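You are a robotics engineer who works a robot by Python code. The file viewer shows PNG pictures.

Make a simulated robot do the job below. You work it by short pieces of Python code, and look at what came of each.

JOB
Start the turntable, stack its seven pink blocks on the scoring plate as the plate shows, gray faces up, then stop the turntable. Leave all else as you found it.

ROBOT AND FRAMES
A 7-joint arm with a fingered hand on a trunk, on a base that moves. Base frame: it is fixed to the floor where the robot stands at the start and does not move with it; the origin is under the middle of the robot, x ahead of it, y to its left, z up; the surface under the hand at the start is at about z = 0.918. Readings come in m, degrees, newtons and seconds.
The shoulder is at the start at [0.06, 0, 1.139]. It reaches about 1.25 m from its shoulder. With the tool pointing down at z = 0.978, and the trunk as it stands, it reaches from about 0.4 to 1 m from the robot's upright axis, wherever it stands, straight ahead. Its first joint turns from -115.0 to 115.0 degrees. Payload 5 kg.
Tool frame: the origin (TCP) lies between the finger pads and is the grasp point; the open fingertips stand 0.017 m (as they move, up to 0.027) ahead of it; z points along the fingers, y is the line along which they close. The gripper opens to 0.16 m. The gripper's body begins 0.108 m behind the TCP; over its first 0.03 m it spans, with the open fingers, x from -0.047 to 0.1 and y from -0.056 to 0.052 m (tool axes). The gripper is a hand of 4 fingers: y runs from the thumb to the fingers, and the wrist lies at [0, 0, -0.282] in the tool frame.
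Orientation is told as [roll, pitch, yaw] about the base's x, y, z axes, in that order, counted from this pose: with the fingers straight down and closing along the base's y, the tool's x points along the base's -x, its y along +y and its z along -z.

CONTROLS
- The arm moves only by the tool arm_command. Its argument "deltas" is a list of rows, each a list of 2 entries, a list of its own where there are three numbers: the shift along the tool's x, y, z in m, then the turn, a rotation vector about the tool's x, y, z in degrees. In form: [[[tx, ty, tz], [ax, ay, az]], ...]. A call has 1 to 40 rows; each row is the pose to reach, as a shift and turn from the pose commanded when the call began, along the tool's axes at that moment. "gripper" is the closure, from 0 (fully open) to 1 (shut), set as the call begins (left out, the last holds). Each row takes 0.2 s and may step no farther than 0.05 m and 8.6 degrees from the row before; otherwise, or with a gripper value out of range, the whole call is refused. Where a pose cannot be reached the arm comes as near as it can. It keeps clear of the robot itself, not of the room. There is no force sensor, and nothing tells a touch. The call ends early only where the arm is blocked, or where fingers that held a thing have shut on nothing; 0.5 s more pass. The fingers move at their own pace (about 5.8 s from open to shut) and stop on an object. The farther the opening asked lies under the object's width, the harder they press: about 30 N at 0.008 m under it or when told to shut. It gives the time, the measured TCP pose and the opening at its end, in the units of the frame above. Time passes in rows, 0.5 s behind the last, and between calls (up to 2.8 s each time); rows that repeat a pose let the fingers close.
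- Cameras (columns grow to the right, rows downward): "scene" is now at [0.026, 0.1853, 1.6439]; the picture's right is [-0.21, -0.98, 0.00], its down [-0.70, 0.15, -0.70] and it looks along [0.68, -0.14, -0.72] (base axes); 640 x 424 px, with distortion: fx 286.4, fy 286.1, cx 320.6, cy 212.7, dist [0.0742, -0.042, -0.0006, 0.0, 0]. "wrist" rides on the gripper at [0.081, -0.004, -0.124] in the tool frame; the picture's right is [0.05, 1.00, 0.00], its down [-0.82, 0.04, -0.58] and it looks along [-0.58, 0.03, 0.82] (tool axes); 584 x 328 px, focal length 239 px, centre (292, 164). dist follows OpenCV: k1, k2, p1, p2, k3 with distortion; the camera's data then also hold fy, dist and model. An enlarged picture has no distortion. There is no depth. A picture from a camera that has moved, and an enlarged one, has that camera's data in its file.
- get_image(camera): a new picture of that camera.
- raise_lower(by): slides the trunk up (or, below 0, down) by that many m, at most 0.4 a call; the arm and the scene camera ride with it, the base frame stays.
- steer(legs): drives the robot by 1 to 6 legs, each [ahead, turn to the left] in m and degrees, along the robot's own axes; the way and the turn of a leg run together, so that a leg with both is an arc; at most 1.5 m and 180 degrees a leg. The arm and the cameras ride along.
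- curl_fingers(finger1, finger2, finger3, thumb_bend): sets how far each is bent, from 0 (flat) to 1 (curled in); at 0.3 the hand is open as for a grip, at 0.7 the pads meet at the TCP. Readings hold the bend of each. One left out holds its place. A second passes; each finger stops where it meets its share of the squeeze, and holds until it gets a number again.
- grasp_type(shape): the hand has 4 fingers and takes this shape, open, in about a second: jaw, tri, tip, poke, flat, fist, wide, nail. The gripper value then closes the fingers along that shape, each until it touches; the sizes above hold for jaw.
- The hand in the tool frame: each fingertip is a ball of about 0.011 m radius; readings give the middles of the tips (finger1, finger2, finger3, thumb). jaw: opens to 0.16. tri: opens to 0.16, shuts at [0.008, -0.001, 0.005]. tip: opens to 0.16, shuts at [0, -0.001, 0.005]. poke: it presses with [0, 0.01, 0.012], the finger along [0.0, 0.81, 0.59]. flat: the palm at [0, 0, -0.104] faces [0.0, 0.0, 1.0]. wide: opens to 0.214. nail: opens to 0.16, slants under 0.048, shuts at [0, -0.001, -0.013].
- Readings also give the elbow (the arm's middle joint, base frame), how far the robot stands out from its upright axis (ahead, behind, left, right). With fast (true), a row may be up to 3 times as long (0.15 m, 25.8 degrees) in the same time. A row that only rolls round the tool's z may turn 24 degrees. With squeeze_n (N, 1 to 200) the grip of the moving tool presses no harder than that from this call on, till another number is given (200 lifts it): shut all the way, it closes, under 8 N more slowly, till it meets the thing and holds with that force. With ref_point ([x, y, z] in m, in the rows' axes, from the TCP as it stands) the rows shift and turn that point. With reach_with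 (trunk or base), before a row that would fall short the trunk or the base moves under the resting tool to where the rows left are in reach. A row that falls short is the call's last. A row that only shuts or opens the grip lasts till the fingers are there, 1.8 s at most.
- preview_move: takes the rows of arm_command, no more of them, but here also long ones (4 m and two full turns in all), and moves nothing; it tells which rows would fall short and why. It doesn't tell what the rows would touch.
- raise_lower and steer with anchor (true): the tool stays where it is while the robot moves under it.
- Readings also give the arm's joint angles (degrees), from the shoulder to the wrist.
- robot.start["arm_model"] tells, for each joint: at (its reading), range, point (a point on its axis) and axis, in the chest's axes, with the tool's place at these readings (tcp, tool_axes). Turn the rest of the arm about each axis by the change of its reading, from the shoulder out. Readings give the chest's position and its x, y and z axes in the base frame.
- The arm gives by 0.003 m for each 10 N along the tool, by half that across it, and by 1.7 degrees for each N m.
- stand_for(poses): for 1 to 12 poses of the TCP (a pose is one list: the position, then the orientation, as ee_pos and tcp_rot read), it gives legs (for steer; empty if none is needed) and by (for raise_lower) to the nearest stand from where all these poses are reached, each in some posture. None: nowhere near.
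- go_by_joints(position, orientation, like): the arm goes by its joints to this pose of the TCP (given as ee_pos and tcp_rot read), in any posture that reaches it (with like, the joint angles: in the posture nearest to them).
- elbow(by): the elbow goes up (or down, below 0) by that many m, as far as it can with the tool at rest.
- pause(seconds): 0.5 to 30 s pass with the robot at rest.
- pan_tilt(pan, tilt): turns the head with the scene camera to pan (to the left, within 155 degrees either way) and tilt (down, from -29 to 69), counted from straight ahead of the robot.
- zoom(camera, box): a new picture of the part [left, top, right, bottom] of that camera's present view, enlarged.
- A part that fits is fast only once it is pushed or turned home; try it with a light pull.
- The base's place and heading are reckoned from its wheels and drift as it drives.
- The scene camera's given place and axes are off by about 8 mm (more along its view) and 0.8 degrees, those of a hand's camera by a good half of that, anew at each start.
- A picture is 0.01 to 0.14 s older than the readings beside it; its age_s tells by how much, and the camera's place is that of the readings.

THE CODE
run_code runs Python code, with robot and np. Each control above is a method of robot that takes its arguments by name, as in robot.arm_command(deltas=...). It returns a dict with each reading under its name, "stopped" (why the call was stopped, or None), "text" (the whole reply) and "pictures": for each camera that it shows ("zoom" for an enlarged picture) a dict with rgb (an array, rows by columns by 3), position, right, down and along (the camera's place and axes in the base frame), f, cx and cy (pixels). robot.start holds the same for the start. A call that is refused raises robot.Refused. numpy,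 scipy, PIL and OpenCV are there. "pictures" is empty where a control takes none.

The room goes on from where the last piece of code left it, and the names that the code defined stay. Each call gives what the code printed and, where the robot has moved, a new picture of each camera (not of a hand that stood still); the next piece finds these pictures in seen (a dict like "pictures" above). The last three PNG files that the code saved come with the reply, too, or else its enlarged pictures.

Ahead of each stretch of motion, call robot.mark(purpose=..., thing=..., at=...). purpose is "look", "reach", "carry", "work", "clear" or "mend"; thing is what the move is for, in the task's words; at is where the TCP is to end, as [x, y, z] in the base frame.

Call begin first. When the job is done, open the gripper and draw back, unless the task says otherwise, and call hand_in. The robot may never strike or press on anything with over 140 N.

Request:
begin()

```text
The code runs in /workdir/runs/start0.
t: 0.0
ee_pos: [0.6391, 0.0061, 1.0803]
tcp_rot: [0.0, 0.0, 0.0]
finger_gap: 0.16
shape: jaw
bend: [0.3, 0.3, 0.3, 0.3]
fingertips: [[0.0301, 0.0898, 0.0067], [0.0001, 0.0897, 0.007], [-0.0304, 0.0896, 0.0072], [0.0001, -0.092, 0.0048]]
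joint angles: [20.4, 18.0, 24.9, 110.4, -9.3, 53.5, -81.0]
elbow: [0.245, -0.0502, 1.6001]
trunk travel left (down, up): [-0.494, 0.496]
robot x, y, heading: [-0.0008, -0.0013, 0.3]
stands out: [0.697, 0.31, 0.35, 0.35]
chest position: [-0.0003, -0.0005, 1.1391]
chest axes: [[1.0, 0.0, -0.0001], [0.0, 1.0, -0.0001], [0.0001, 0.0001, 1.0]]
head pan, tilt: [-11.9, 46.0]
at 0 s; pictures: scene, wrist
```

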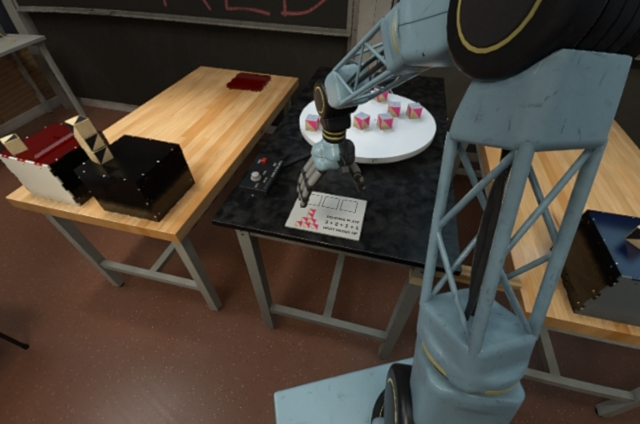

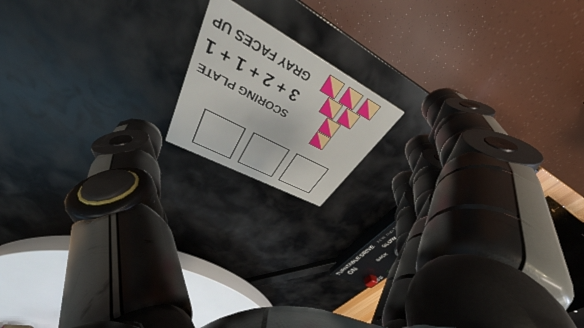

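```python
print(robot.start.keys())
print(robot.start['arm_model'])
for k,v in robot.start['pictures'].items():
    print(k,{a:b for a,b in v.items() if a!='rgb'})
from PIL import Image
def save(p,name):
    Image.fromarray(p['rgb']).save(name)
z1=robot.zoom(camera='scene',box=[290,80,440,180])['pictures']['zoom'];save(z1,'z1.png')
z2=robot.zoom(camera='scene',box=[225,140,315,200])['pictures']['zoom'];save(z2,'z2.png')
z3=robot.zoom(camera='scene',box=[275,180,380,250])['pictures']['zoom'];save(z3,'z3.png')
print({a:b for a,b in z1.items() if a!='rgb'},z1['rgb'].shape)
```

```text
dict_keys(['stopped', 'text', 't', 'ee_pos', 'tcp_rot', 'finger_gap', 'shape', 'bend', 'fingertips', 'joint angles', 'elbow', 'trunk travel left (down, up)', 'robot x, y, heading', 'stands out', 'chest position', 'chest axes', 'head pan, tilt', 'pictures', 'arm_model'])
{'at': [20.35, 18.04, 24.92, 110.38, -9.28, 53.52, -80.98], 'range': [[-112.0, 112.0], [-18.0, 155.0], [-147.0, 147.0], [2.0, 147.0], [-164.0, 164.0], [-115.0, 115.0], [-172.0, 172.0]], 'point': [[0.0599, -0.0001, -0.0999], [0.0599, -0.0001, 0.0001], [0.1034, -0.0162, 0.1425], [0.2461, -0.0497, 0.4626], [0.3893, -0.034, 0.4093], [0.6381, 0.0057, 0.223], [0.6381, 0.0058, 0.153]], 'axis': [[0.0001, 0.0001, -1.0], [0.3478, 0.9376, 0.0001], [0.2902, -0.1077, 0.9509], [-0.0602, 0.9896, 0.1305], [0.7942, 0.1267, -0.5944], [-0.1569, 0.9876, 0.0009], [0.0001, 0.0009, -1.0]], 'slides': [False, False, False, False, False, False, False], 'tcp': [0.6382, 0.006, -0.0587], 'tool_axes': [[-1.0, -0.0001, -0.0001], [-0.0001, 1.0, 0.0009], [0.0001, 0.0009, -1.0]]}
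scene {'position': array([0.026 , 0.1853, 1.6439]), 'right': array([-2.057e-01, -9.786e-01,  1.000e-04]), 'down': array([-0.7035,  0.1478, -0.6951]), 'along': array([ 0.6803, -0.143 , -0.7189]), 'f': 286.4, 'cx': 320.6, 'cy': 212.7, 'fy': 286.1, 'dist': array([ 0.0742, -0.042 , -0.0006,  0.    ,  0.    ]), 'model': 'radial', 'age_s': 0.023}
wrist {'position': array([0.5572, 0.002 , 1.2038]), 'right': array([-0.0526,  0.9987,  0.0014]), 'down': array([0.8152, 0.0421, 0.5776]), 'along': array([ 0.5768,  0.0316, -0.8163]), 'f': 239.3, 'cx': 292.0, 'cy': 164.0, 'age_s': 0.019}
{'position': array([0.026 , 0.1853, 1.6439]), 'right': array([-2.057e-01, -9.786e-01,  1.000e-04]), 'down': array([-0.7035,  0.1478, -0.6951]), 'along': array([ 0.6803, -0.143 , -0.7189]), 'f': 1227.2, 'cx': 132.7, 'cy': 560.6, 'age_s': 0.023} (422, 640, 3)
at 0 s; pictures: z1.png, z2.png, z3.png
```

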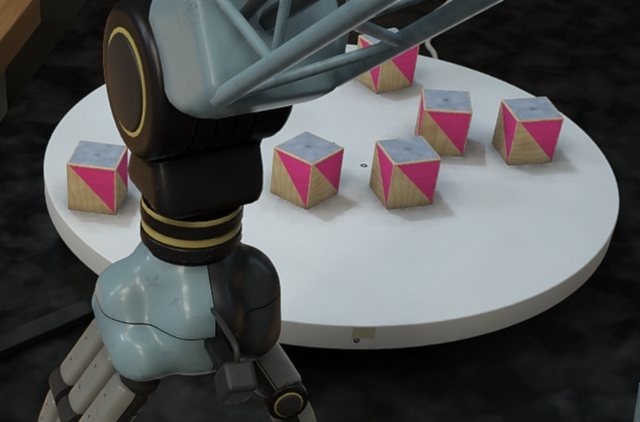

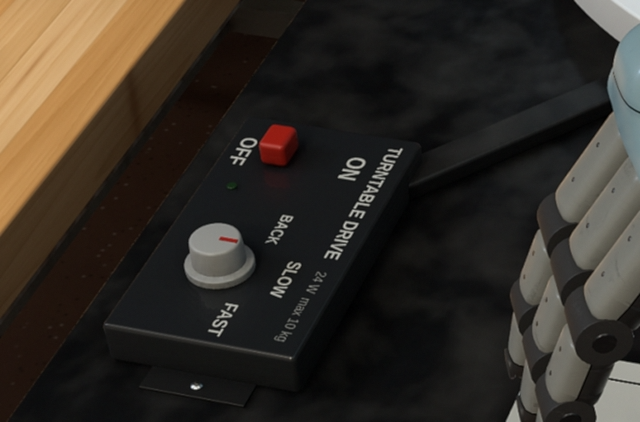

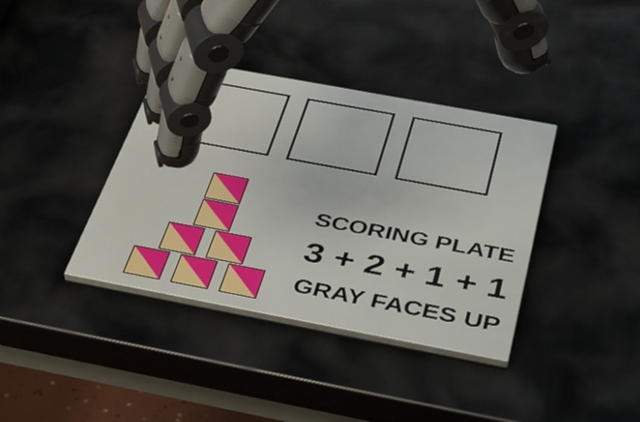

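```python
z2=robot.zoom(camera='scene',box=[248,148,284,172])['pictures']['zoom'];save(z2,'z1.png')
z4=robot.zoom(camera='wrist',box=[320,215,440,300])['pictures']['zoom'];save(z4,'z2.png')
z5=robot.zoom(camera='wrist',box=[150,0,420,215])['pictures']['zoom'];save(z5,'z3.png')
for z in (z2,z4,z5): print({a:b for a,b in z.items() if a!='rgb'},z['rgb'].shape)
```

```text
{'position': array([0.026 , 0.1853, 1.6439]), 'right': array([-2.057e-01, -9.786e-01,  1.000e-04]), 'down': array([-0.7035,  0.1478, -0.6951]), 'along': array([ 0.6803, -0.143 , -0.7189]), 'f': 4484.9, 'cx': 1170.5, 'cy': 1032.2, 'age_s': 0.023} (422, 640, 3)
{'position': array([0.5572, 0.002 , 1.2038]), 'right': array([-0.0526,  0.9987,  0.0014]), 'down': array([0.8152, 0.0421, 0.5776]), 'along': array([ 0.5768,  0.0316, -0.8163]), 'f': 923.5, 'cx': -47.6, 'cy': -196.8, 'age_s': 0.019} (328, 584, 3)
{'position': array([0.5572, 0.002 , 1.2038]), 'right': array([-0.0526,  0.9987,  0.0014]), 'down': array([0.8152, 0.0421, 0.5776]), 'along': array([ 0.5768,  0.0316, -0.8163]), 'f': 365.1, 'cx': 302.7, 'cy': 250.2, 'age_s': 0.019} (328, 584, 3)
at 0 s; pictures: z1.png, z2.png, z3.png
```

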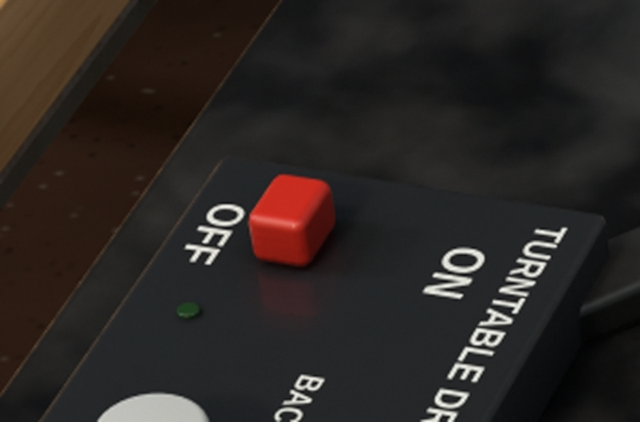

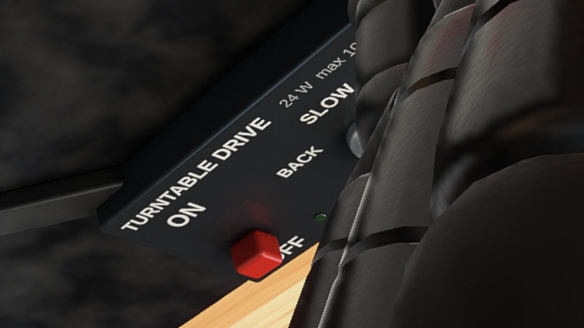

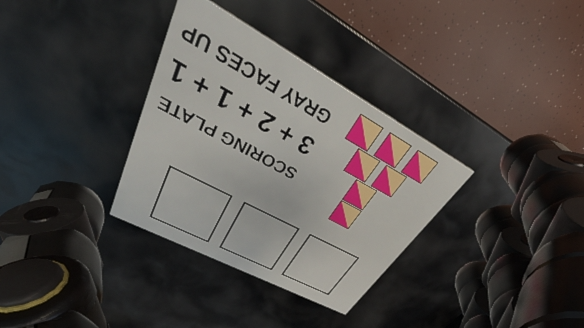

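```python
import cv2
from scipy.spatial.transform import Rotation as Rot
np.set_printoptions(precision=4,suppress=True,linewidth=150)
def ray(p,u,v):
    if 'dist' in p and p.get('dist') is not None:
        K=np.array([[p['f'],0,p['cx']],[0,p['fy'],p['cy']],[0,0,1]])
        x,y=cv2.undistortPoints(np.array([[[u,v]]],float),K,np.array(p['dist']))[0,0]
    else:
        x=(u-p['cx'])/p['f'];y=(v-p['cy'])/p['f']
    d=np.array(p['right'])*x+np.array(p['down'])*y+np.array(p['along'])
    return np.array(p['position']),d/np.linalg.norm(d)
def onz(p,u,v,z):
    o,d=ray(p,u,v);return o+d*(z-o[2])/d[2]
def tri(*obs):
    A=np.zeros((3,3));b=np.zeros(3);R=[ray(*o) for o in obs]
    for o,d in R:
        M=np.eye(3)-np.outer(d,d);A+=M;b+=M@o
    X=np.linalg.solve(A,b)
    return X,[np.linalg.norm(np.cross(X-o,d)) for o,d in R]
def proj(p,X):
    X=np.atleast_2d(X)-np.array(p['position'])
    x=X@np.array(p['right']);y=X@np.array(p['down']);z=X@np.array(p['along'])
    x=x/z;y=y/z
    if p.get('dist') is not None:
        k1,k2,p1,p2,k3=p['dist'];r2=x*x+y*y;s=1+k1*r2+k2*r2*r2+k3*r2**3
        x,y=x*s+2*p1*x*y+p2*(r2+2*x*x),y*s+p1*(r2+2*y*y)+2*p2*x*y
    return np.c_[x*p['f']+p['cx'],y*p.get('fy',p['f'])+p['cy']]
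print('switch top',tri((z2,292,198),(z4,258,263)))
print('led',tri((z2,188,310),(z4,320,216)))
print('ON',tri((z2,455,272),(z4,187,214)))
print('plate far right',tri((z3,557,125),(z5,110,214)))
print('plate near left',tri((z3,65,275),(z5,474,171)))
sq_s=[(502,133),(488,194),(396,178),(414,117),(395,114),(378,174),(287,158),(309,99),(290,95),(269,154)]
sq_w=[(151,216),(170,166),(231,196),(209,241),(220,246),(244,202),(298,229),(271,269),(283,274),(310,234)]
for a,b in zip(sq_s,sq_w): print(tri((z3,*a),(z5,*b)))
for z in (0.95,0.96,0.97,0.98):
    print(z,[onz(z1,*q,z) for q in [(363,166),(44,165),(619,195),(362,326)]])
```

```text
switch top (array([1.0816, 0.211 , 0.9149]), [np.float64(0.0017553075497142151), np.float64(0.0017553075497140122)])
led (array([1.0516, 0.2432, 0.903 ]), [np.float64(0.001132670320374919), np.float64(0.0011326703203747887)])
ON (array([1.0664, 0.1699, 0.8945]), [np.float64(0.0016728853541061503), np.float64(0.001672885354106138)])
plate far right (array([ 0.6906, -0.1211,  0.9731]), [np.float64(0.007932849779539217), np.float64(0.007932849779539295)])
plate near left (array([0.6838, 0.1658, 0.9025]), [np.float64(0.007675506214633917), np.float64(0.00767550621463406)])
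(array([ 0.696 , -0.0934,  0.9663]), [np.float64(0.009375217909531861), np.float64(0.009375217909531898)])
(array([ 0.6656, -0.0791,  0.9483]), [np.float64(0.010016500777141172), np.float64(0.010016500777141165)])
(array([ 0.7017, -0.0385,  0.9289]), [np.float64(0.011770201830529755), np.float64(0.011770201830529785)])
(array([ 0.7361, -0.0571,  0.944 ]), [np.float64(0.01131465492914054), np.float64(0.011314654929140577)])
(array([ 0.7495, -0.0502,  0.9338]), [np.float64(0.011940664790900873), np.float64(0.011940664790900847)])
(array([ 0.7105, -0.0295,  0.9238]), [np.float64(0.011217691556504096), np.float64(0.011217691556504004)])
(array([0.7576, 0.0166, 0.8949]), [np.float64(0.010808300039125945), np.float64(0.010808300039126015)])
(array([ 0.8241, -0.012 ,  0.878 ]), [np.float64(0.010736943930252237), np.float64(0.010736943930252173)])
(array([0.8334, 0.0003, 0.875 ]), [np.float64(0.00963342226229376), np.float64(0.009633422262293639)])
(array([0.7632, 0.0279, 0.8948]), [np.float64(0.009987762011415156), np.float64(0.00998776201141507)])
0.95 [array([ 1.2417, -0.3388,  0.95  ]), array([1.3188, 0.0171, 0.95  ]), array([ 1.122 , -0.5941,  0.95  ]), array([ 0.9453, -0.234 ,  0.95  ])]
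0.96 [array([ 1.2242, -0.3313,  0.96  ]), array([1.3002, 0.0196, 0.96  ]), array([ 1.1062, -0.5828,  0.96  ]), array([ 0.9321, -0.228 ,  0.96  ])]
0.97 [array([ 1.2067, -0.3237,  0.97  ]), array([1.2816, 0.022 , 0.97  ]), array([ 1.0904, -0.5716,  0.97  ]), array([ 0.9188, -0.2219,  0.97  ])]
0.98 [array([ 1.1892, -0.3162,  0.98  ]), array([1.2629, 0.0244, 0.98  ]), array([ 1.0746, -0.5604,  0.98  ]), array([ 0.9056, -0.2159,  0.98  ])]
at 0 s; pictures: none, as the robot has not moved
```

```python
for z in (0.918,0.923):
    print(z)
    for a,b in zip(sq_s+[(557,125),(65,275)],sq_w+[(110,214),(474,171)]): print(onz(z3,*a,z),onz(z5,*b,z))
zb=robot.zoom(camera='scene',box=[225,140,315,200])['pictures']['zoom']
print('box bottom',[onz(zb,*q,0.918) for q in [(110,357),(298,391),(139,386),(245,405)]])
for z in (0.94,0.945,0.95):
    print(z,[onz(zb,*q,z) for q in [(104,324),(296,359),(421,141),(254,117)]])
s=robot.get_image(camera='scene')['pictures']['scene']
Image.fromarray(s['rgb']).resize((1280,848),Image.LANCZOS).save('z1.png')
zz=robot.zoom(camera='scene',box=[200,60,480,290])['pictures']['zoom'];save(zz,'z2.png')
zz=robot.zoom(camera='scene',box=[345,85,430,140])['pictures']['zoom'];save(zz,'z3.png')
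```

```text
0.918
[ 0.7381 -0.1026  0.918 ] [ 0.7286 -0.1251  0.918 ]
[ 0.6904 -0.0795  0.918 ] [ 0.6799 -0.1006  0.918 ]
[ 0.7142 -0.0301  0.918 ] [ 0.7048 -0.0521  0.918 ]
[ 0.7628 -0.0541  0.918 ] [ 0.7531 -0.0756  0.918 ]
[ 0.7677 -0.0434  0.918 ] [ 0.7583 -0.0657  0.918 ]
[ 0.7196 -0.0205  0.918 ] [ 0.7101 -0.0411  0.918 ]
[0.7439 0.0293 0.918 ] [0.7355 0.0075 0.918 ]
[0.7918 0.0052 0.918 ] [ 0.7837 -0.0172  0.918 ]
[0.7977 0.0159 0.918 ] [ 0.7894 -0.0052  0.918 ]
[0.7494 0.0392 0.918 ] [0.7404 0.0189 0.918 ]
[ 0.738  -0.1374  0.918 ] [ 0.7284 -0.1613  0.918 ]
[0.6783 0.1704 0.918 ] [0.6712 0.1511 0.918 ]
0.923
[ 0.7332 -0.1006  0.923 ] [ 0.7256 -0.1229  0.923 ]
[ 0.6858 -0.0777  0.923 ] [ 0.6778 -0.0988  0.923 ]
[ 0.7095 -0.0286  0.923 ] [ 0.7023 -0.0511  0.923 ]
[ 0.7577 -0.0525  0.923 ] [ 0.7497 -0.0743  0.923 ]
[ 0.7626 -0.0418  0.923 ] [ 0.7548 -0.0645  0.923 ]
[ 0.7148 -0.0191  0.923 ] [ 0.7074 -0.0403  0.923 ]
[0.7389 0.0304 0.923 ] [0.7324 0.0074 0.923 ]
[0.7865 0.0064 0.923 ] [ 0.7797 -0.0169  0.923 ]
[0.7924 0.0171 0.923 ] [ 0.7854 -0.005   0.923 ]
[0.7444 0.0402 0.923 ] [0.7372 0.0186 0.923 ]
[ 0.7331 -0.1352  0.923 ] [ 0.7254 -0.1585  0.923 ]
[0.6738 0.1705 0.923 ] [0.6692 0.1485 0.923 ]
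box bottom [array([0.8887, 0.315 , 0.918 ]), array([0.8406, 0.2179, 0.918 ]), array([0.8619, 0.3003, 0.918 ]), array([0.8354, 0.2461, 0.918 ])]
0.94 [array([0.89  , 0.3137, 0.94  ]), array([0.841, 0.216, 0.94 ]), array([1.0193, 0.1289, 0.94  ]), array([1.0639, 0.2236, 0.94  ])]
0.945 [array([0.8839, 0.3128, 0.945 ]), array([0.8352, 0.2158, 0.945 ]), array([1.0123, 0.1293, 0.945 ]), array([1.0565, 0.2233, 0.945 ])]
0.95 [array([0.8777, 0.3119, 0.95  ]), array([0.8294, 0.2156, 0.95  ]), array([1.0052, 0.1297, 0.95  ]), array([1.0492, 0.223 , 0.95  ])]
at 0 s; pictures: z1.png, z2.png, z3.png
```

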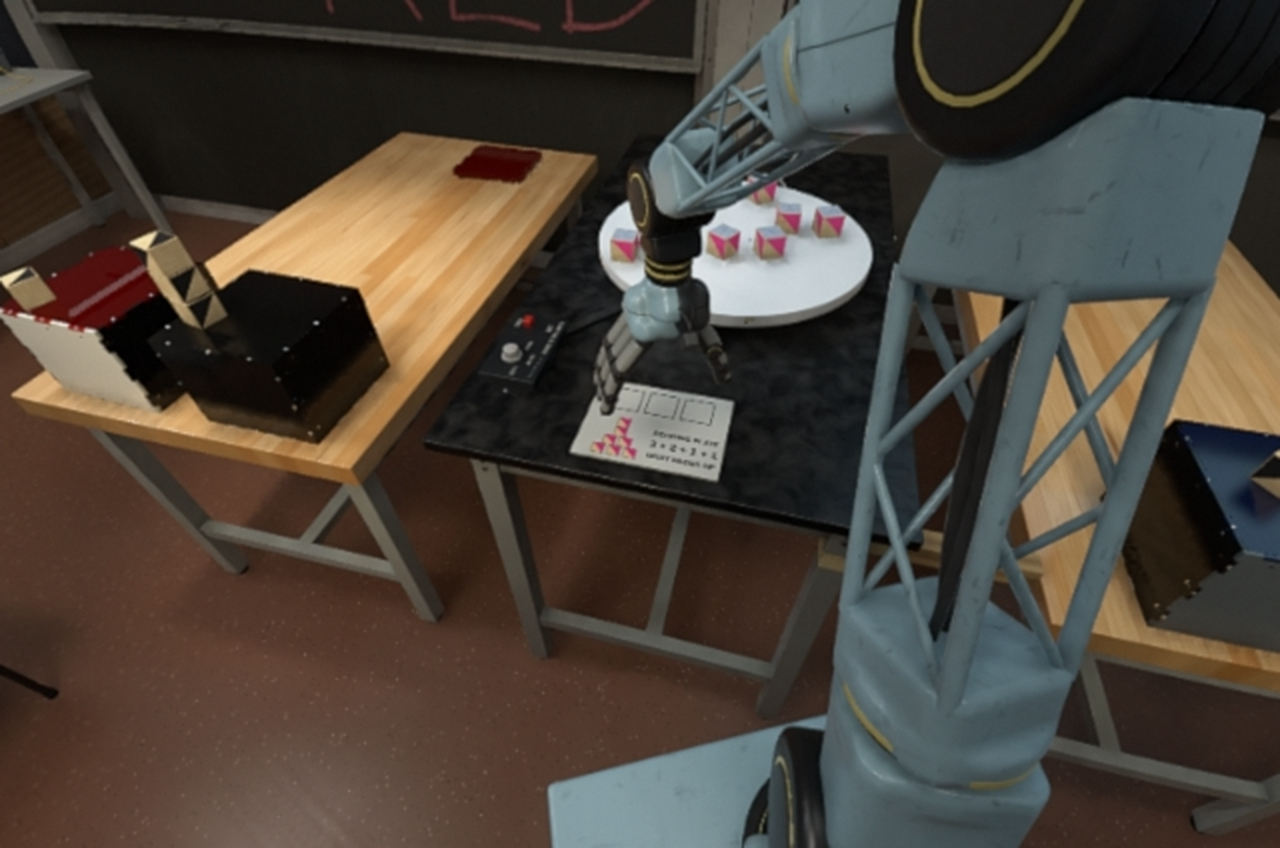

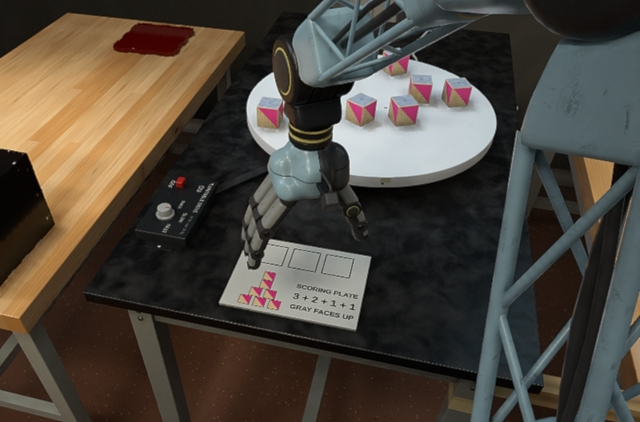

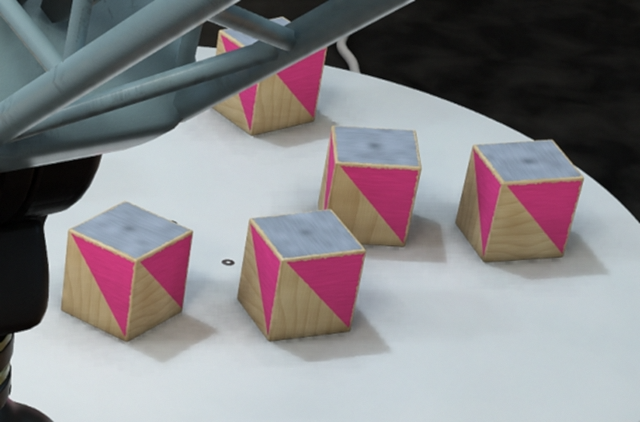

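```python
za=robot.zoom(camera='scene',box=[230,220,470,424])['pictures']['zoom'];save(za,'z1.png')
rim=[(44,165),(60,118),(85,97),(70,243),(100,275),(290,325),(362,326),(450,314),(530,287),(590,245),(619,195),(600,143),(560,105),(500,76),(440,59)]
from scipy.optimize import least_squares
for z in (0.95,0.96,0.97):
    P=np.array([onz(z1,*q,z)[:2] for q in rim])
    r=least_squares(lambda a:np.linalg.norm(P-a[:2],axis=1)-a[2],[1.2,-.3,.3])
    print(z,r.x,np.abs(r.fun).max())
    c=r.x[:2]
    for q in [(97,155),(309,148),(407,150),(446,101),(532,109),(388,35)]:
        b=onz(z1,*q,z+0.05);print('  ',b,np.linalg.norm(b[:2]-c))
for q in [(212,221),(458,273),(444,78),(319,69)]: print('table',onz(s,*q,0.914))
for q in [(271,329),(385,358)]: print('leg',onz(s,*q,0))
for z in (0.2,0.3,0.4,0.5): print('base',onz(s,275,393,z),onz(s,415,358,z))
```

```text
0.95 [ 1.2648 -0.2974  0.3267] 0.018620271673911837
   [ 1.2354 -0.0298  1.    ] 0.26926594566363893
   [ 1.2035 -0.257   1.    ] 0.07342063376634776
   [ 1.1775 -0.3591  1.    ] 0.10689789622026871
   [ 1.2775 -0.444   1.    ] 0.14717242312494036
   [ 1.2389 -0.5319  1.    ] 0.23592685473444647
   [ 1.4613 -0.4413  1.    ] 0.2435347682119362
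0.96 [ 1.247  -0.2905  0.322 ] 0.018351930595735644
   [ 1.2166 -0.0264  1.01  ] 0.26577568905368654
   [ 1.1852 -0.2501  1.01  ] 0.07373576994707692
   [ 1.1596 -0.3507  1.01  ] 0.1060651158519739
   [ 1.2581 -0.4343  1.01  ] 0.14423529512981903
   [ 1.22   -0.5208  1.01  ] 0.23188293366264912
   [ 1.439  -0.4316  1.01  ] 0.23831532183449777
0.97 [ 1.2291 -0.2835  0.3173] 0.018083589444816472
   [ 1.1979 -0.0231  1.02  ] 0.2622921533060623
   [ 1.1669 -0.2433  1.02  ] 0.07405221659309494
   [ 1.1418 -0.3422  1.02  ] 0.10524709466423716
   [ 1.2386 -0.4245  1.02  ] 0.14131102932022924
   [ 1.2012 -0.5096  1.02  ] 0.2278482383587911
   [ 1.4167 -0.4219  1.02  ] 0.23309652023593122
table [0.7542 0.4113 0.914 ]
table [ 0.3958 -0.3003  0.914 ]
table [ 1.7034 -0.9542  0.914 ]
table [ 2.0266 -0.2242  0.914 ]
leg [ 0.7389  0.3233 -0.    ]
leg [ 0.4635 -0.2549  0.    ]
base [0.3765 0.3118 0.2   ] [ 0.3833 -0.3374  0.2   ]
base [0.3522 0.303  0.3   ] [ 0.3586 -0.3012  0.3   ]
base [0.3279 0.2943 0.4   ] [ 0.3338 -0.265   0.4   ]
base [0.3037 0.2855 0.5   ] [ 0.3091 -0.2288  0.5   ]
at 0 s; pictures: z1.png
```

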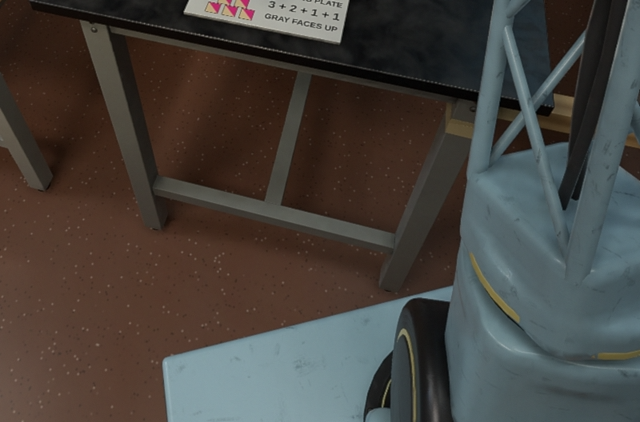

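```python
U=np.array([0.893,-0.45]);V=np.array([0.45,0.893])
def uv(X):return np.array([X[:2]@U,X[:2]@V])
print('left table corner',uv(onz(s,178,236,0.914)),'leg',uv(onz(s,216,309,0)))
print('centre table',uv(onz(s,212,221,0.914)),uv(onz(s,458,273,0.914)),uv(onz(s,271,329,0)),uv(onz(s,385,358,0)))
print('right table',[uv(onz(s,*q,0.914)) for q in [(547,318),(639,337),(484,146)]])
for z in (0.15,0.2,0.25): print('cross',[uv(onz(s,*q,z)) for q in [(527,375),(639,402),(272,312),(383,341)]])
za=robot.zoom(camera='scene',box=[400,240,640,424])['pictures']['zoom'];save(za,'z1.png')
print(robot.stand_for(poses=[[1.02,0.19,0.96,0,0,-27],[0.74,-0.03,0.95,0,0,63],[1.16,-0.28,0.99,0,0,-27]])['text'])
```

```text
left table corner [0.4017 0.7776] leg [0.544  0.9821]
centre table [0.4885 0.7067] [ 0.4886 -0.0901] [0.5143 0.6213] [ 0.5287 -0.0191]
right table [array([ 0.408 , -0.2971]), array([ 0.4111, -0.5068]), array([ 1.2079, -0.2385])]
cross [array([ 0.5758, -0.6343]), array([ 0.5725, -1.1054]), array([0.5477, 0.6098]), array([0.5512, 0.0161])]
cross [array([ 0.5545, -0.6071]), array([ 0.5514, -1.0625]), array([0.5274, 0.5953]), array([0.5307, 0.0215])]
cross [array([ 0.5332, -0.5799]), array([ 0.5302, -1.0196]), array([0.507 , 0.5808]), array([0.5102, 0.0269])]
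legs: [[0.0, -35.0], [0.9155, 0.0], [0.0, 95.0]]
by: 0.1
at 0 s; pictures: scene, wrist, z1.png
```

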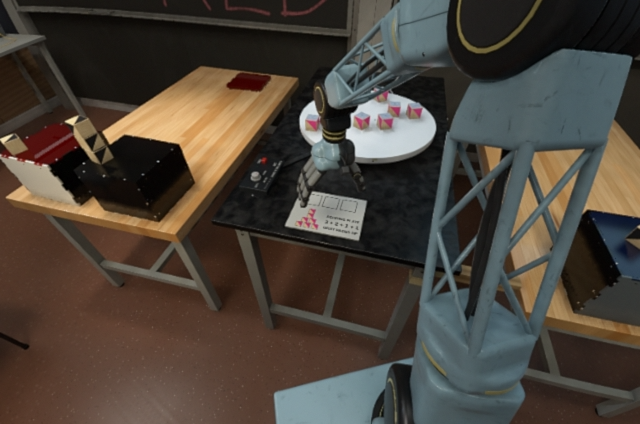

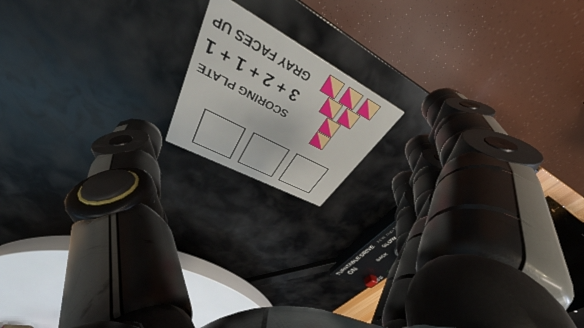

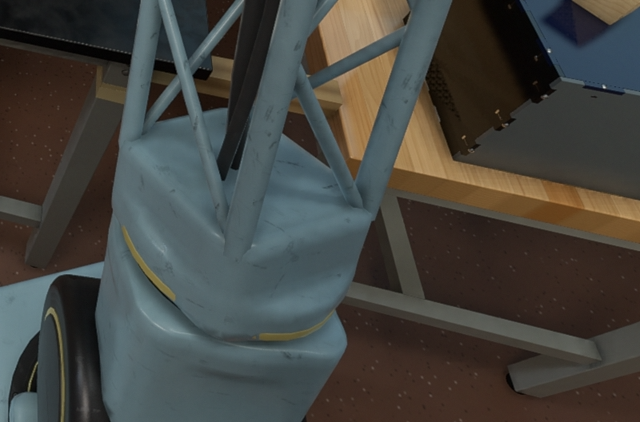

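```python
def zoom(cam,box):
    r=robot.zoom(camera=cam,box=[float(b) for b in box]);p=r['pictures']['zoom'];p['t']=r.get('t');p['cam']=cam;p['r']={k:v for k,v in r.items() if k not in('pictures',)};return p
def img(cam):
    r=robot.get_image(camera=cam);p=r['pictures'][cam];p['t']=r.get('t');p['cam']=cam;p['r']={k:v for k,v in r.items() if k not in('pictures',)};return p
DB={}
DB['w0_sq']=zoom('wrist',[180,95,340,200]);DB['w0']=img('wrist')
DB['s0_sq']=zoom('scene',[280,180,376,246]);DB['s0']=img('scene')
DB['s0_base']=zoom('scene',[240,360,336,424])
DB['s0_blk']=zoom('scene',[345,85,430,140]);DB['s0_box']=zb
print(DB['w0_sq']['r'])
robot.mark(purpose='reach',thing='turntable switch',at=[0.639,0.006,1.21])
r=robot.raise_lower(by=0.13);print(r['text'])
DB['w1']=img('wrist');DB['s1']=img('scene')
```

```text
{'stopped': None, 'text': '3.12 times; it has an f, cx and cy of its own', '3.12 times; it has an f, cx and cy of its own': ''}
t: 2.2
ee_pos: [0.6393, 0.0065, 1.2104]
tcp_rot: [0.0, 0.0, 0.0]
finger_gap: 0.16
shape: jaw
bend: [0.3, 0.3, 0.3, 0.3]
fingertips: [[0.0301, 0.0898, 0.0067], [0.0001, 0.0897, 0.007], [-0.0304, 0.0896, 0.0072], [0.0001, -0.092, 0.0048]]
joint angles: [20.2, 18.0, 24.7, 110.3, -9.2, 53.6, -81.1]
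elbow: [0.2443, -0.05, 1.7303]
trunk travel left (down, up): [-0.624, 0.366]
robot x, y, heading: [-0.0008, -0.0013, 0.3]
stands out: [0.697, 0.31, 0.35, 0.35]
chest position: [0.0003, -0.0003, 1.2682]
chest axes: [[1.0, 0.0, 0.0001], [0.0, 1.0, -0.0001], [-0.0001, 0.0001, 1.0]]
head pan, tilt: [-11.9, 46.0]
at 2 s; pictures: scene, wrist, 018_zoom.png, 020_zoom.png, 021_zoom.png
```

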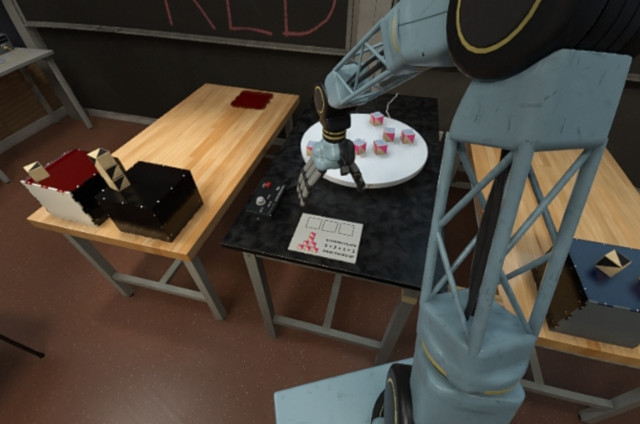

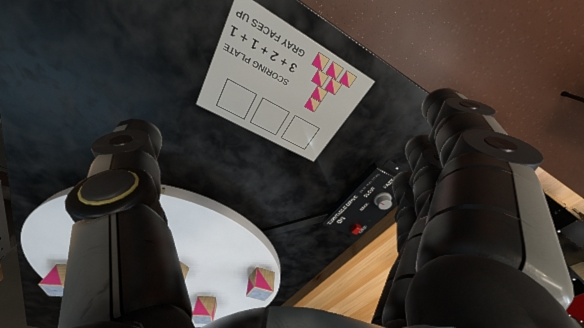

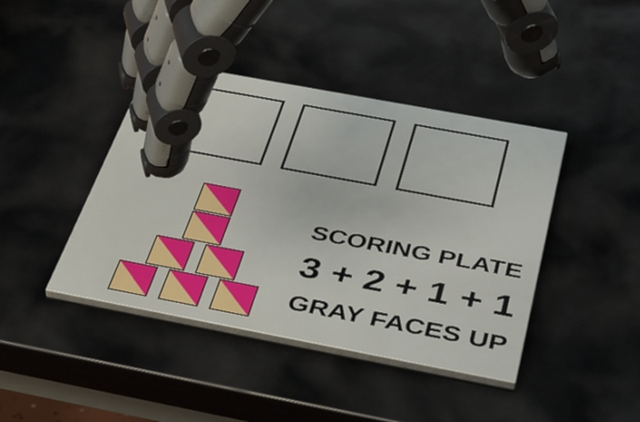

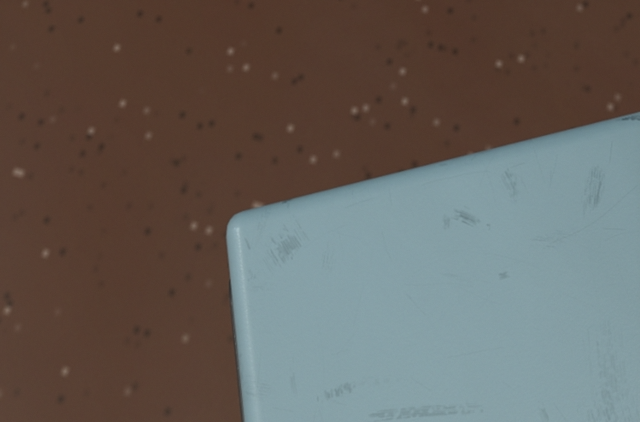

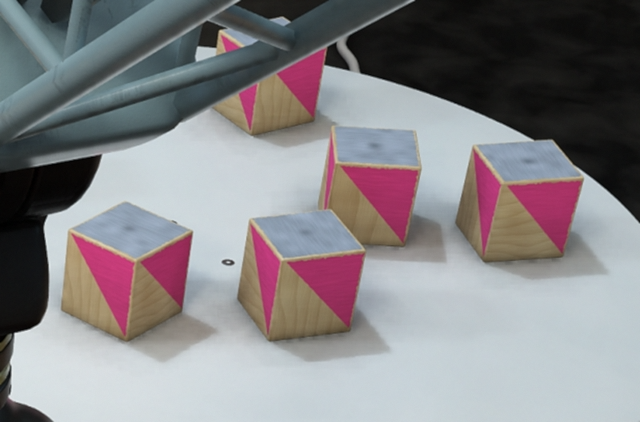

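```python
DB['w1_sq']=zoom('wrist',[205,75,335,155])
DB['w1_box']=zoom('wrist',[305,160,425,255])
DB['w1_blk']=zoom('wrist',[175,258,295,326])
DB['s1_sq']=zoom('scene',[280,205,376,269])
DB['s1_blk']=zoom('scene',[338,105,434,169])
DB['s1_box']=zoom('scene',[220,165,316,229])
save(DB['w1_box'],'z1.png');save(DB['w1_blk'],'z2.png');save(DB['s1_blk'],'z3.png')
```

```text
at 2 s; pictures: z1.png, z2.png, z3.png
```

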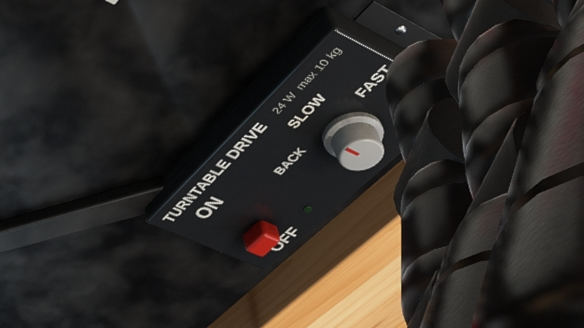

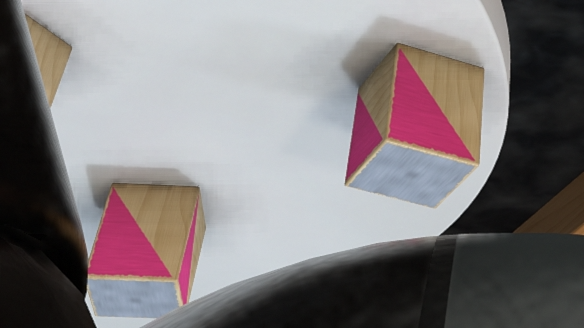

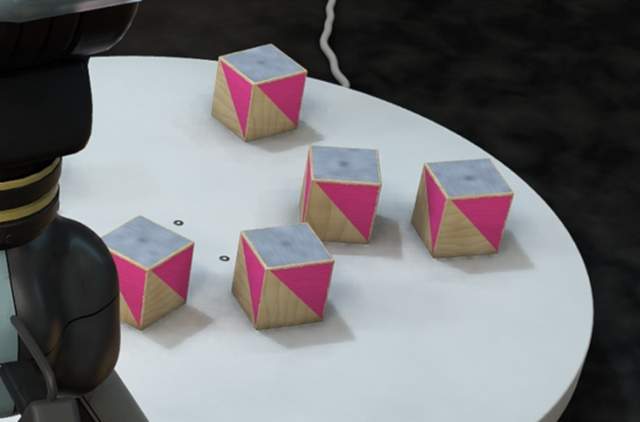

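```python
from scipy.ndimage import map_coordinates,gaussian_filter
def plate_pts(x,y,z,yaw,a=0.0548,p=0.066):
    u=np.array([np.cos(yaw),np.sin(yaw),0]);v=np.array([-np.sin(yaw),np.cos(yaw),0]);c=np.array([x,y,z])
    return np.array([c+v*p*k+u*a/2*i+v*a/2*j for k in(-1,0,1) for i,j in((1,-1),(-1,-1),(-1,1),(1,1))])
def fitline(P):
    P=np.array(P);keep=np.ones(len(P),bool)
    best=None
    for i in range(len(P)):
        for j in range(i+3,len(P),2):
            d=P[j]-P[i];n=np.array([-d[1],d[0]])/np.linalg.norm(d);k=np.abs((P-P[i])@n)<0.7
            if best is None or k.sum()>best.sum():best=k
    keep=best
    m=P[keep].mean(0);n=np.linalg.svd(P[keep]-m)[2][1]
    return np.r_[n,-n@m],P[keep]
def ridge(g,A,B,w,N=24,minc=12):
    d=B-A;n=np.array([-d[1],d[0]])/np.linalg.norm(d);ss=np.arange(-w,w+.01,0.25);out=[]
    for t in np.linspace(.12,.88,N):
        Q=A+d*t+ss[:,None]*n
        if Q.min()<4 or Q[:,0].max()>g.shape[1]-5 or Q[:,1].max()>g.shape[0]-5: continue
        f=lambda o:map_coordinates(g,[Q[:,1]+o*n[1],Q[:,0]+o*n[0]],order=1)
        l,c,r=f(-3),f(0),f(3);sc=np.minimum(l,r)-c;i=sc.argmax()
        if sc[i]<minc or i<6 or i>len(ss)-7:continue
        wv=np.clip((l[i]+r[i])/2-c[i-6:i+7]-0.3*sc[i],0,None)
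        out.append((Q[i-6:i+7]*wv[:,None]).sum(0)/wv.sum())
    return out
def meas_squares(p,pred,w=7):
    g=gaussian_filter(p['rgb'].astype(float).mean(2),0.6);obs=[]
    for k in range(3):
        for e in range(4):
            i,j=4*k+e,4*k+(e+1)%4
            P=ridge(g,pred[i],pred[j],w)
            if len(P)>=8:
                l,Q=fitline(P)
                if len(Q)>=8:
                    E=Q[[0,-1]];E=E-np.outer(E@l[:2]+l[2],l[:2]);obs.append((i,j,E))
    return obs
def draw(p,segs,name=None,col=(0,255,0),sc=1,im=None):
    im=cv2.resize(p['rgb'],None,fx=sc,fy=sc,interpolation=cv2.INTER_CUBIC) if im is None else im
    for A,B in segs: cv2.line(im,tuple(np.round(((A+.5)*sc-.5)*16).astype(int).tolist()),tuple(np.round(((B+.5)*sc-.5)*16).astype(int).tolist()),col,1,cv2.LINE_AA,4)
    if name:Image.fromarray(im).save(name)
    return im
ims=[]
for k,c in (('w0_sq',(0.7469,-0.0291)),('w1_sq',(0.7469,-0.0291)),('s0_sq',(0.7557,-0.0073)),('s1_sq',(0.7565,-0.0058))):
    p=DB[k];pred=proj(p,plate_pts(*c,0.918,np.radians(-26.9)))
    p['sq']=meas_squares(p,pred,9);print(k,len(p['sq']))
    ims.append(draw(p,[o[2] for o in p['sq']])[:328,:584])
Image.fromarray(np.vstack([np.hstack(ims[:2]),np.hstack(ims[2:])])).save('z1.png')
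```

```text
w0_sq 12
w1_sq 12
s0_sq 11
s1_sq 12
at 2 s; pictures: z1.png
```

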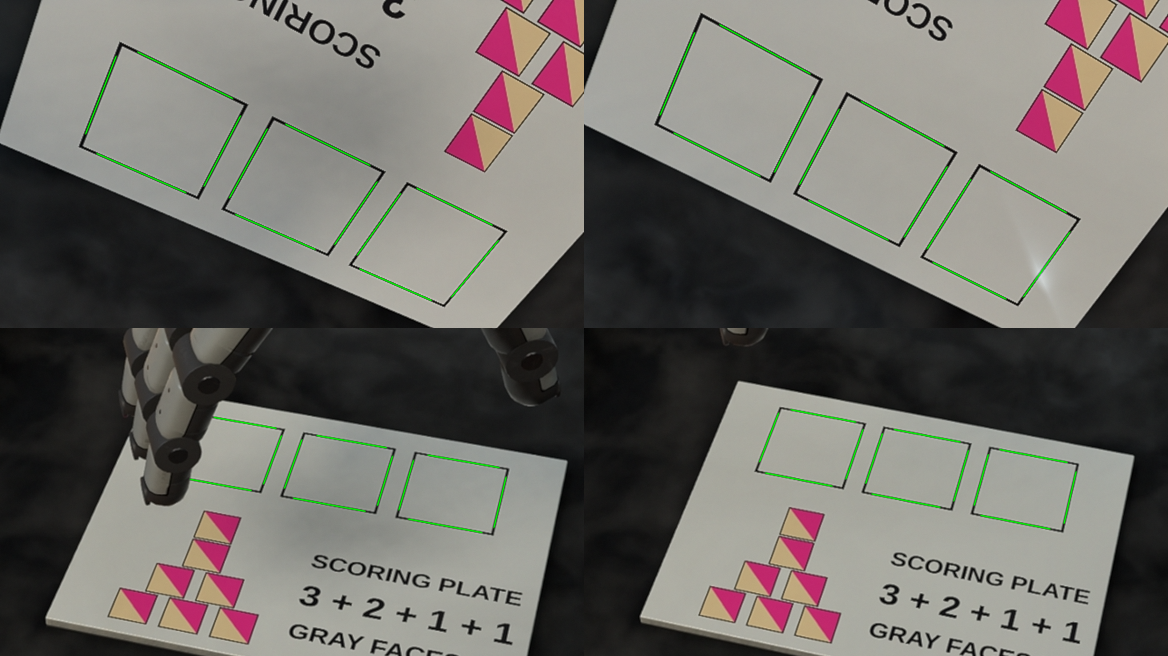

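```python
robot.mark(purpose='reach',thing='turntable switch',at=[0.72,-0.315,1.21])
r=robot.steer(legs=[[0.155,-27.0]]);print(r['text'])
last=r
DB['w2']=img('wrist');DB['s2']=img('scene')
```

```text
t: 4.2
ee_pos: [0.7216, -0.3136, 1.2102]
tcp_rot: [0.1, 0.0, -26.3]
finger_gap: 0.16
shape: jaw
bend: [0.3, 0.3, 0.3, 0.3]
fingertips: [[0.0304, 0.0901, 0.0053], [0.0001, 0.0907, 0.0061], [-0.0297, 0.0901, 0.0052], [0.0001, -0.092, 0.0048]]
joint angles: [20.2, 18.0, 24.7, 110.3, -9.2, 53.6, -81.1]
elbow: [0.3471, -0.1852, 1.7323]
trunk travel left (down, up): [-0.623, 0.367]
robot x, y, heading: [0.1464, -0.0338, -26.4]
stands out: [0.697, 0.31, 0.35, 0.35]
chest position: [0.1471, -0.0344, 1.2677]
chest axes: [[0.8961, -0.4439, -0.0002], [0.4439, 0.8961, 0.0], [0.0001, -0.0001, 1.0]]
head pan, tilt: [-11.9, 46.0]
at 4 s; pictures: scene, wrist
```

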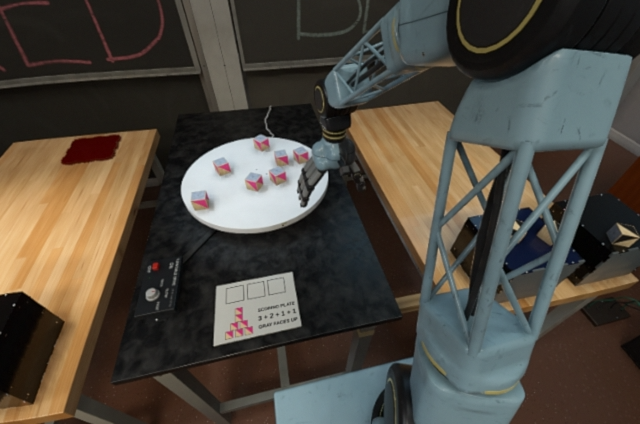

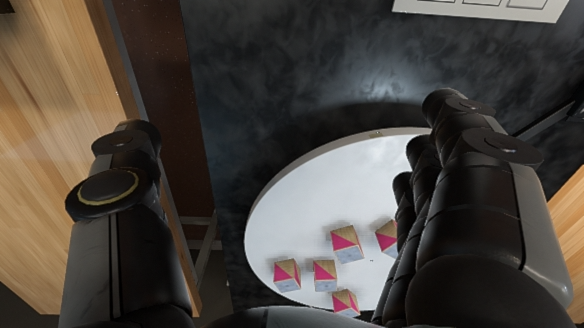

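```python
DB['s2_sq']=zoom('scene',[210,260,306,324])
DB['s2_box']=zoom('scene',[110,245,215,315])
DB['s2_b1']=zoom('scene',[228,130,324,194])
DB['s2_b2']=zoom('scene',[178,152,274,216])
DB['s2_tt']=zoom('scene',[170,128,340,241])
DB['w2_b']=zoom('wrist',[245,215,425,320])
DB['w2_sq']=zoom('wrist',[400,0,570,60])
DB['w2_tt']=zoom('wrist',[200,115,480,320])
Image.fromarray(np.vstack([np.hstack([DB['s2_b1']['rgb'],DB['s2_b2']['rgb']]),np.hstack([DB['s2_box']['rgb'],DB['s2_tt']['rgb']])])).save('z1.png')
save(DB['w2_b'],'z2.png');save(DB['w2_sq'],'z3.png')
```

```text
at 4 s; pictures: z1.png, z2.png, z3.png
```

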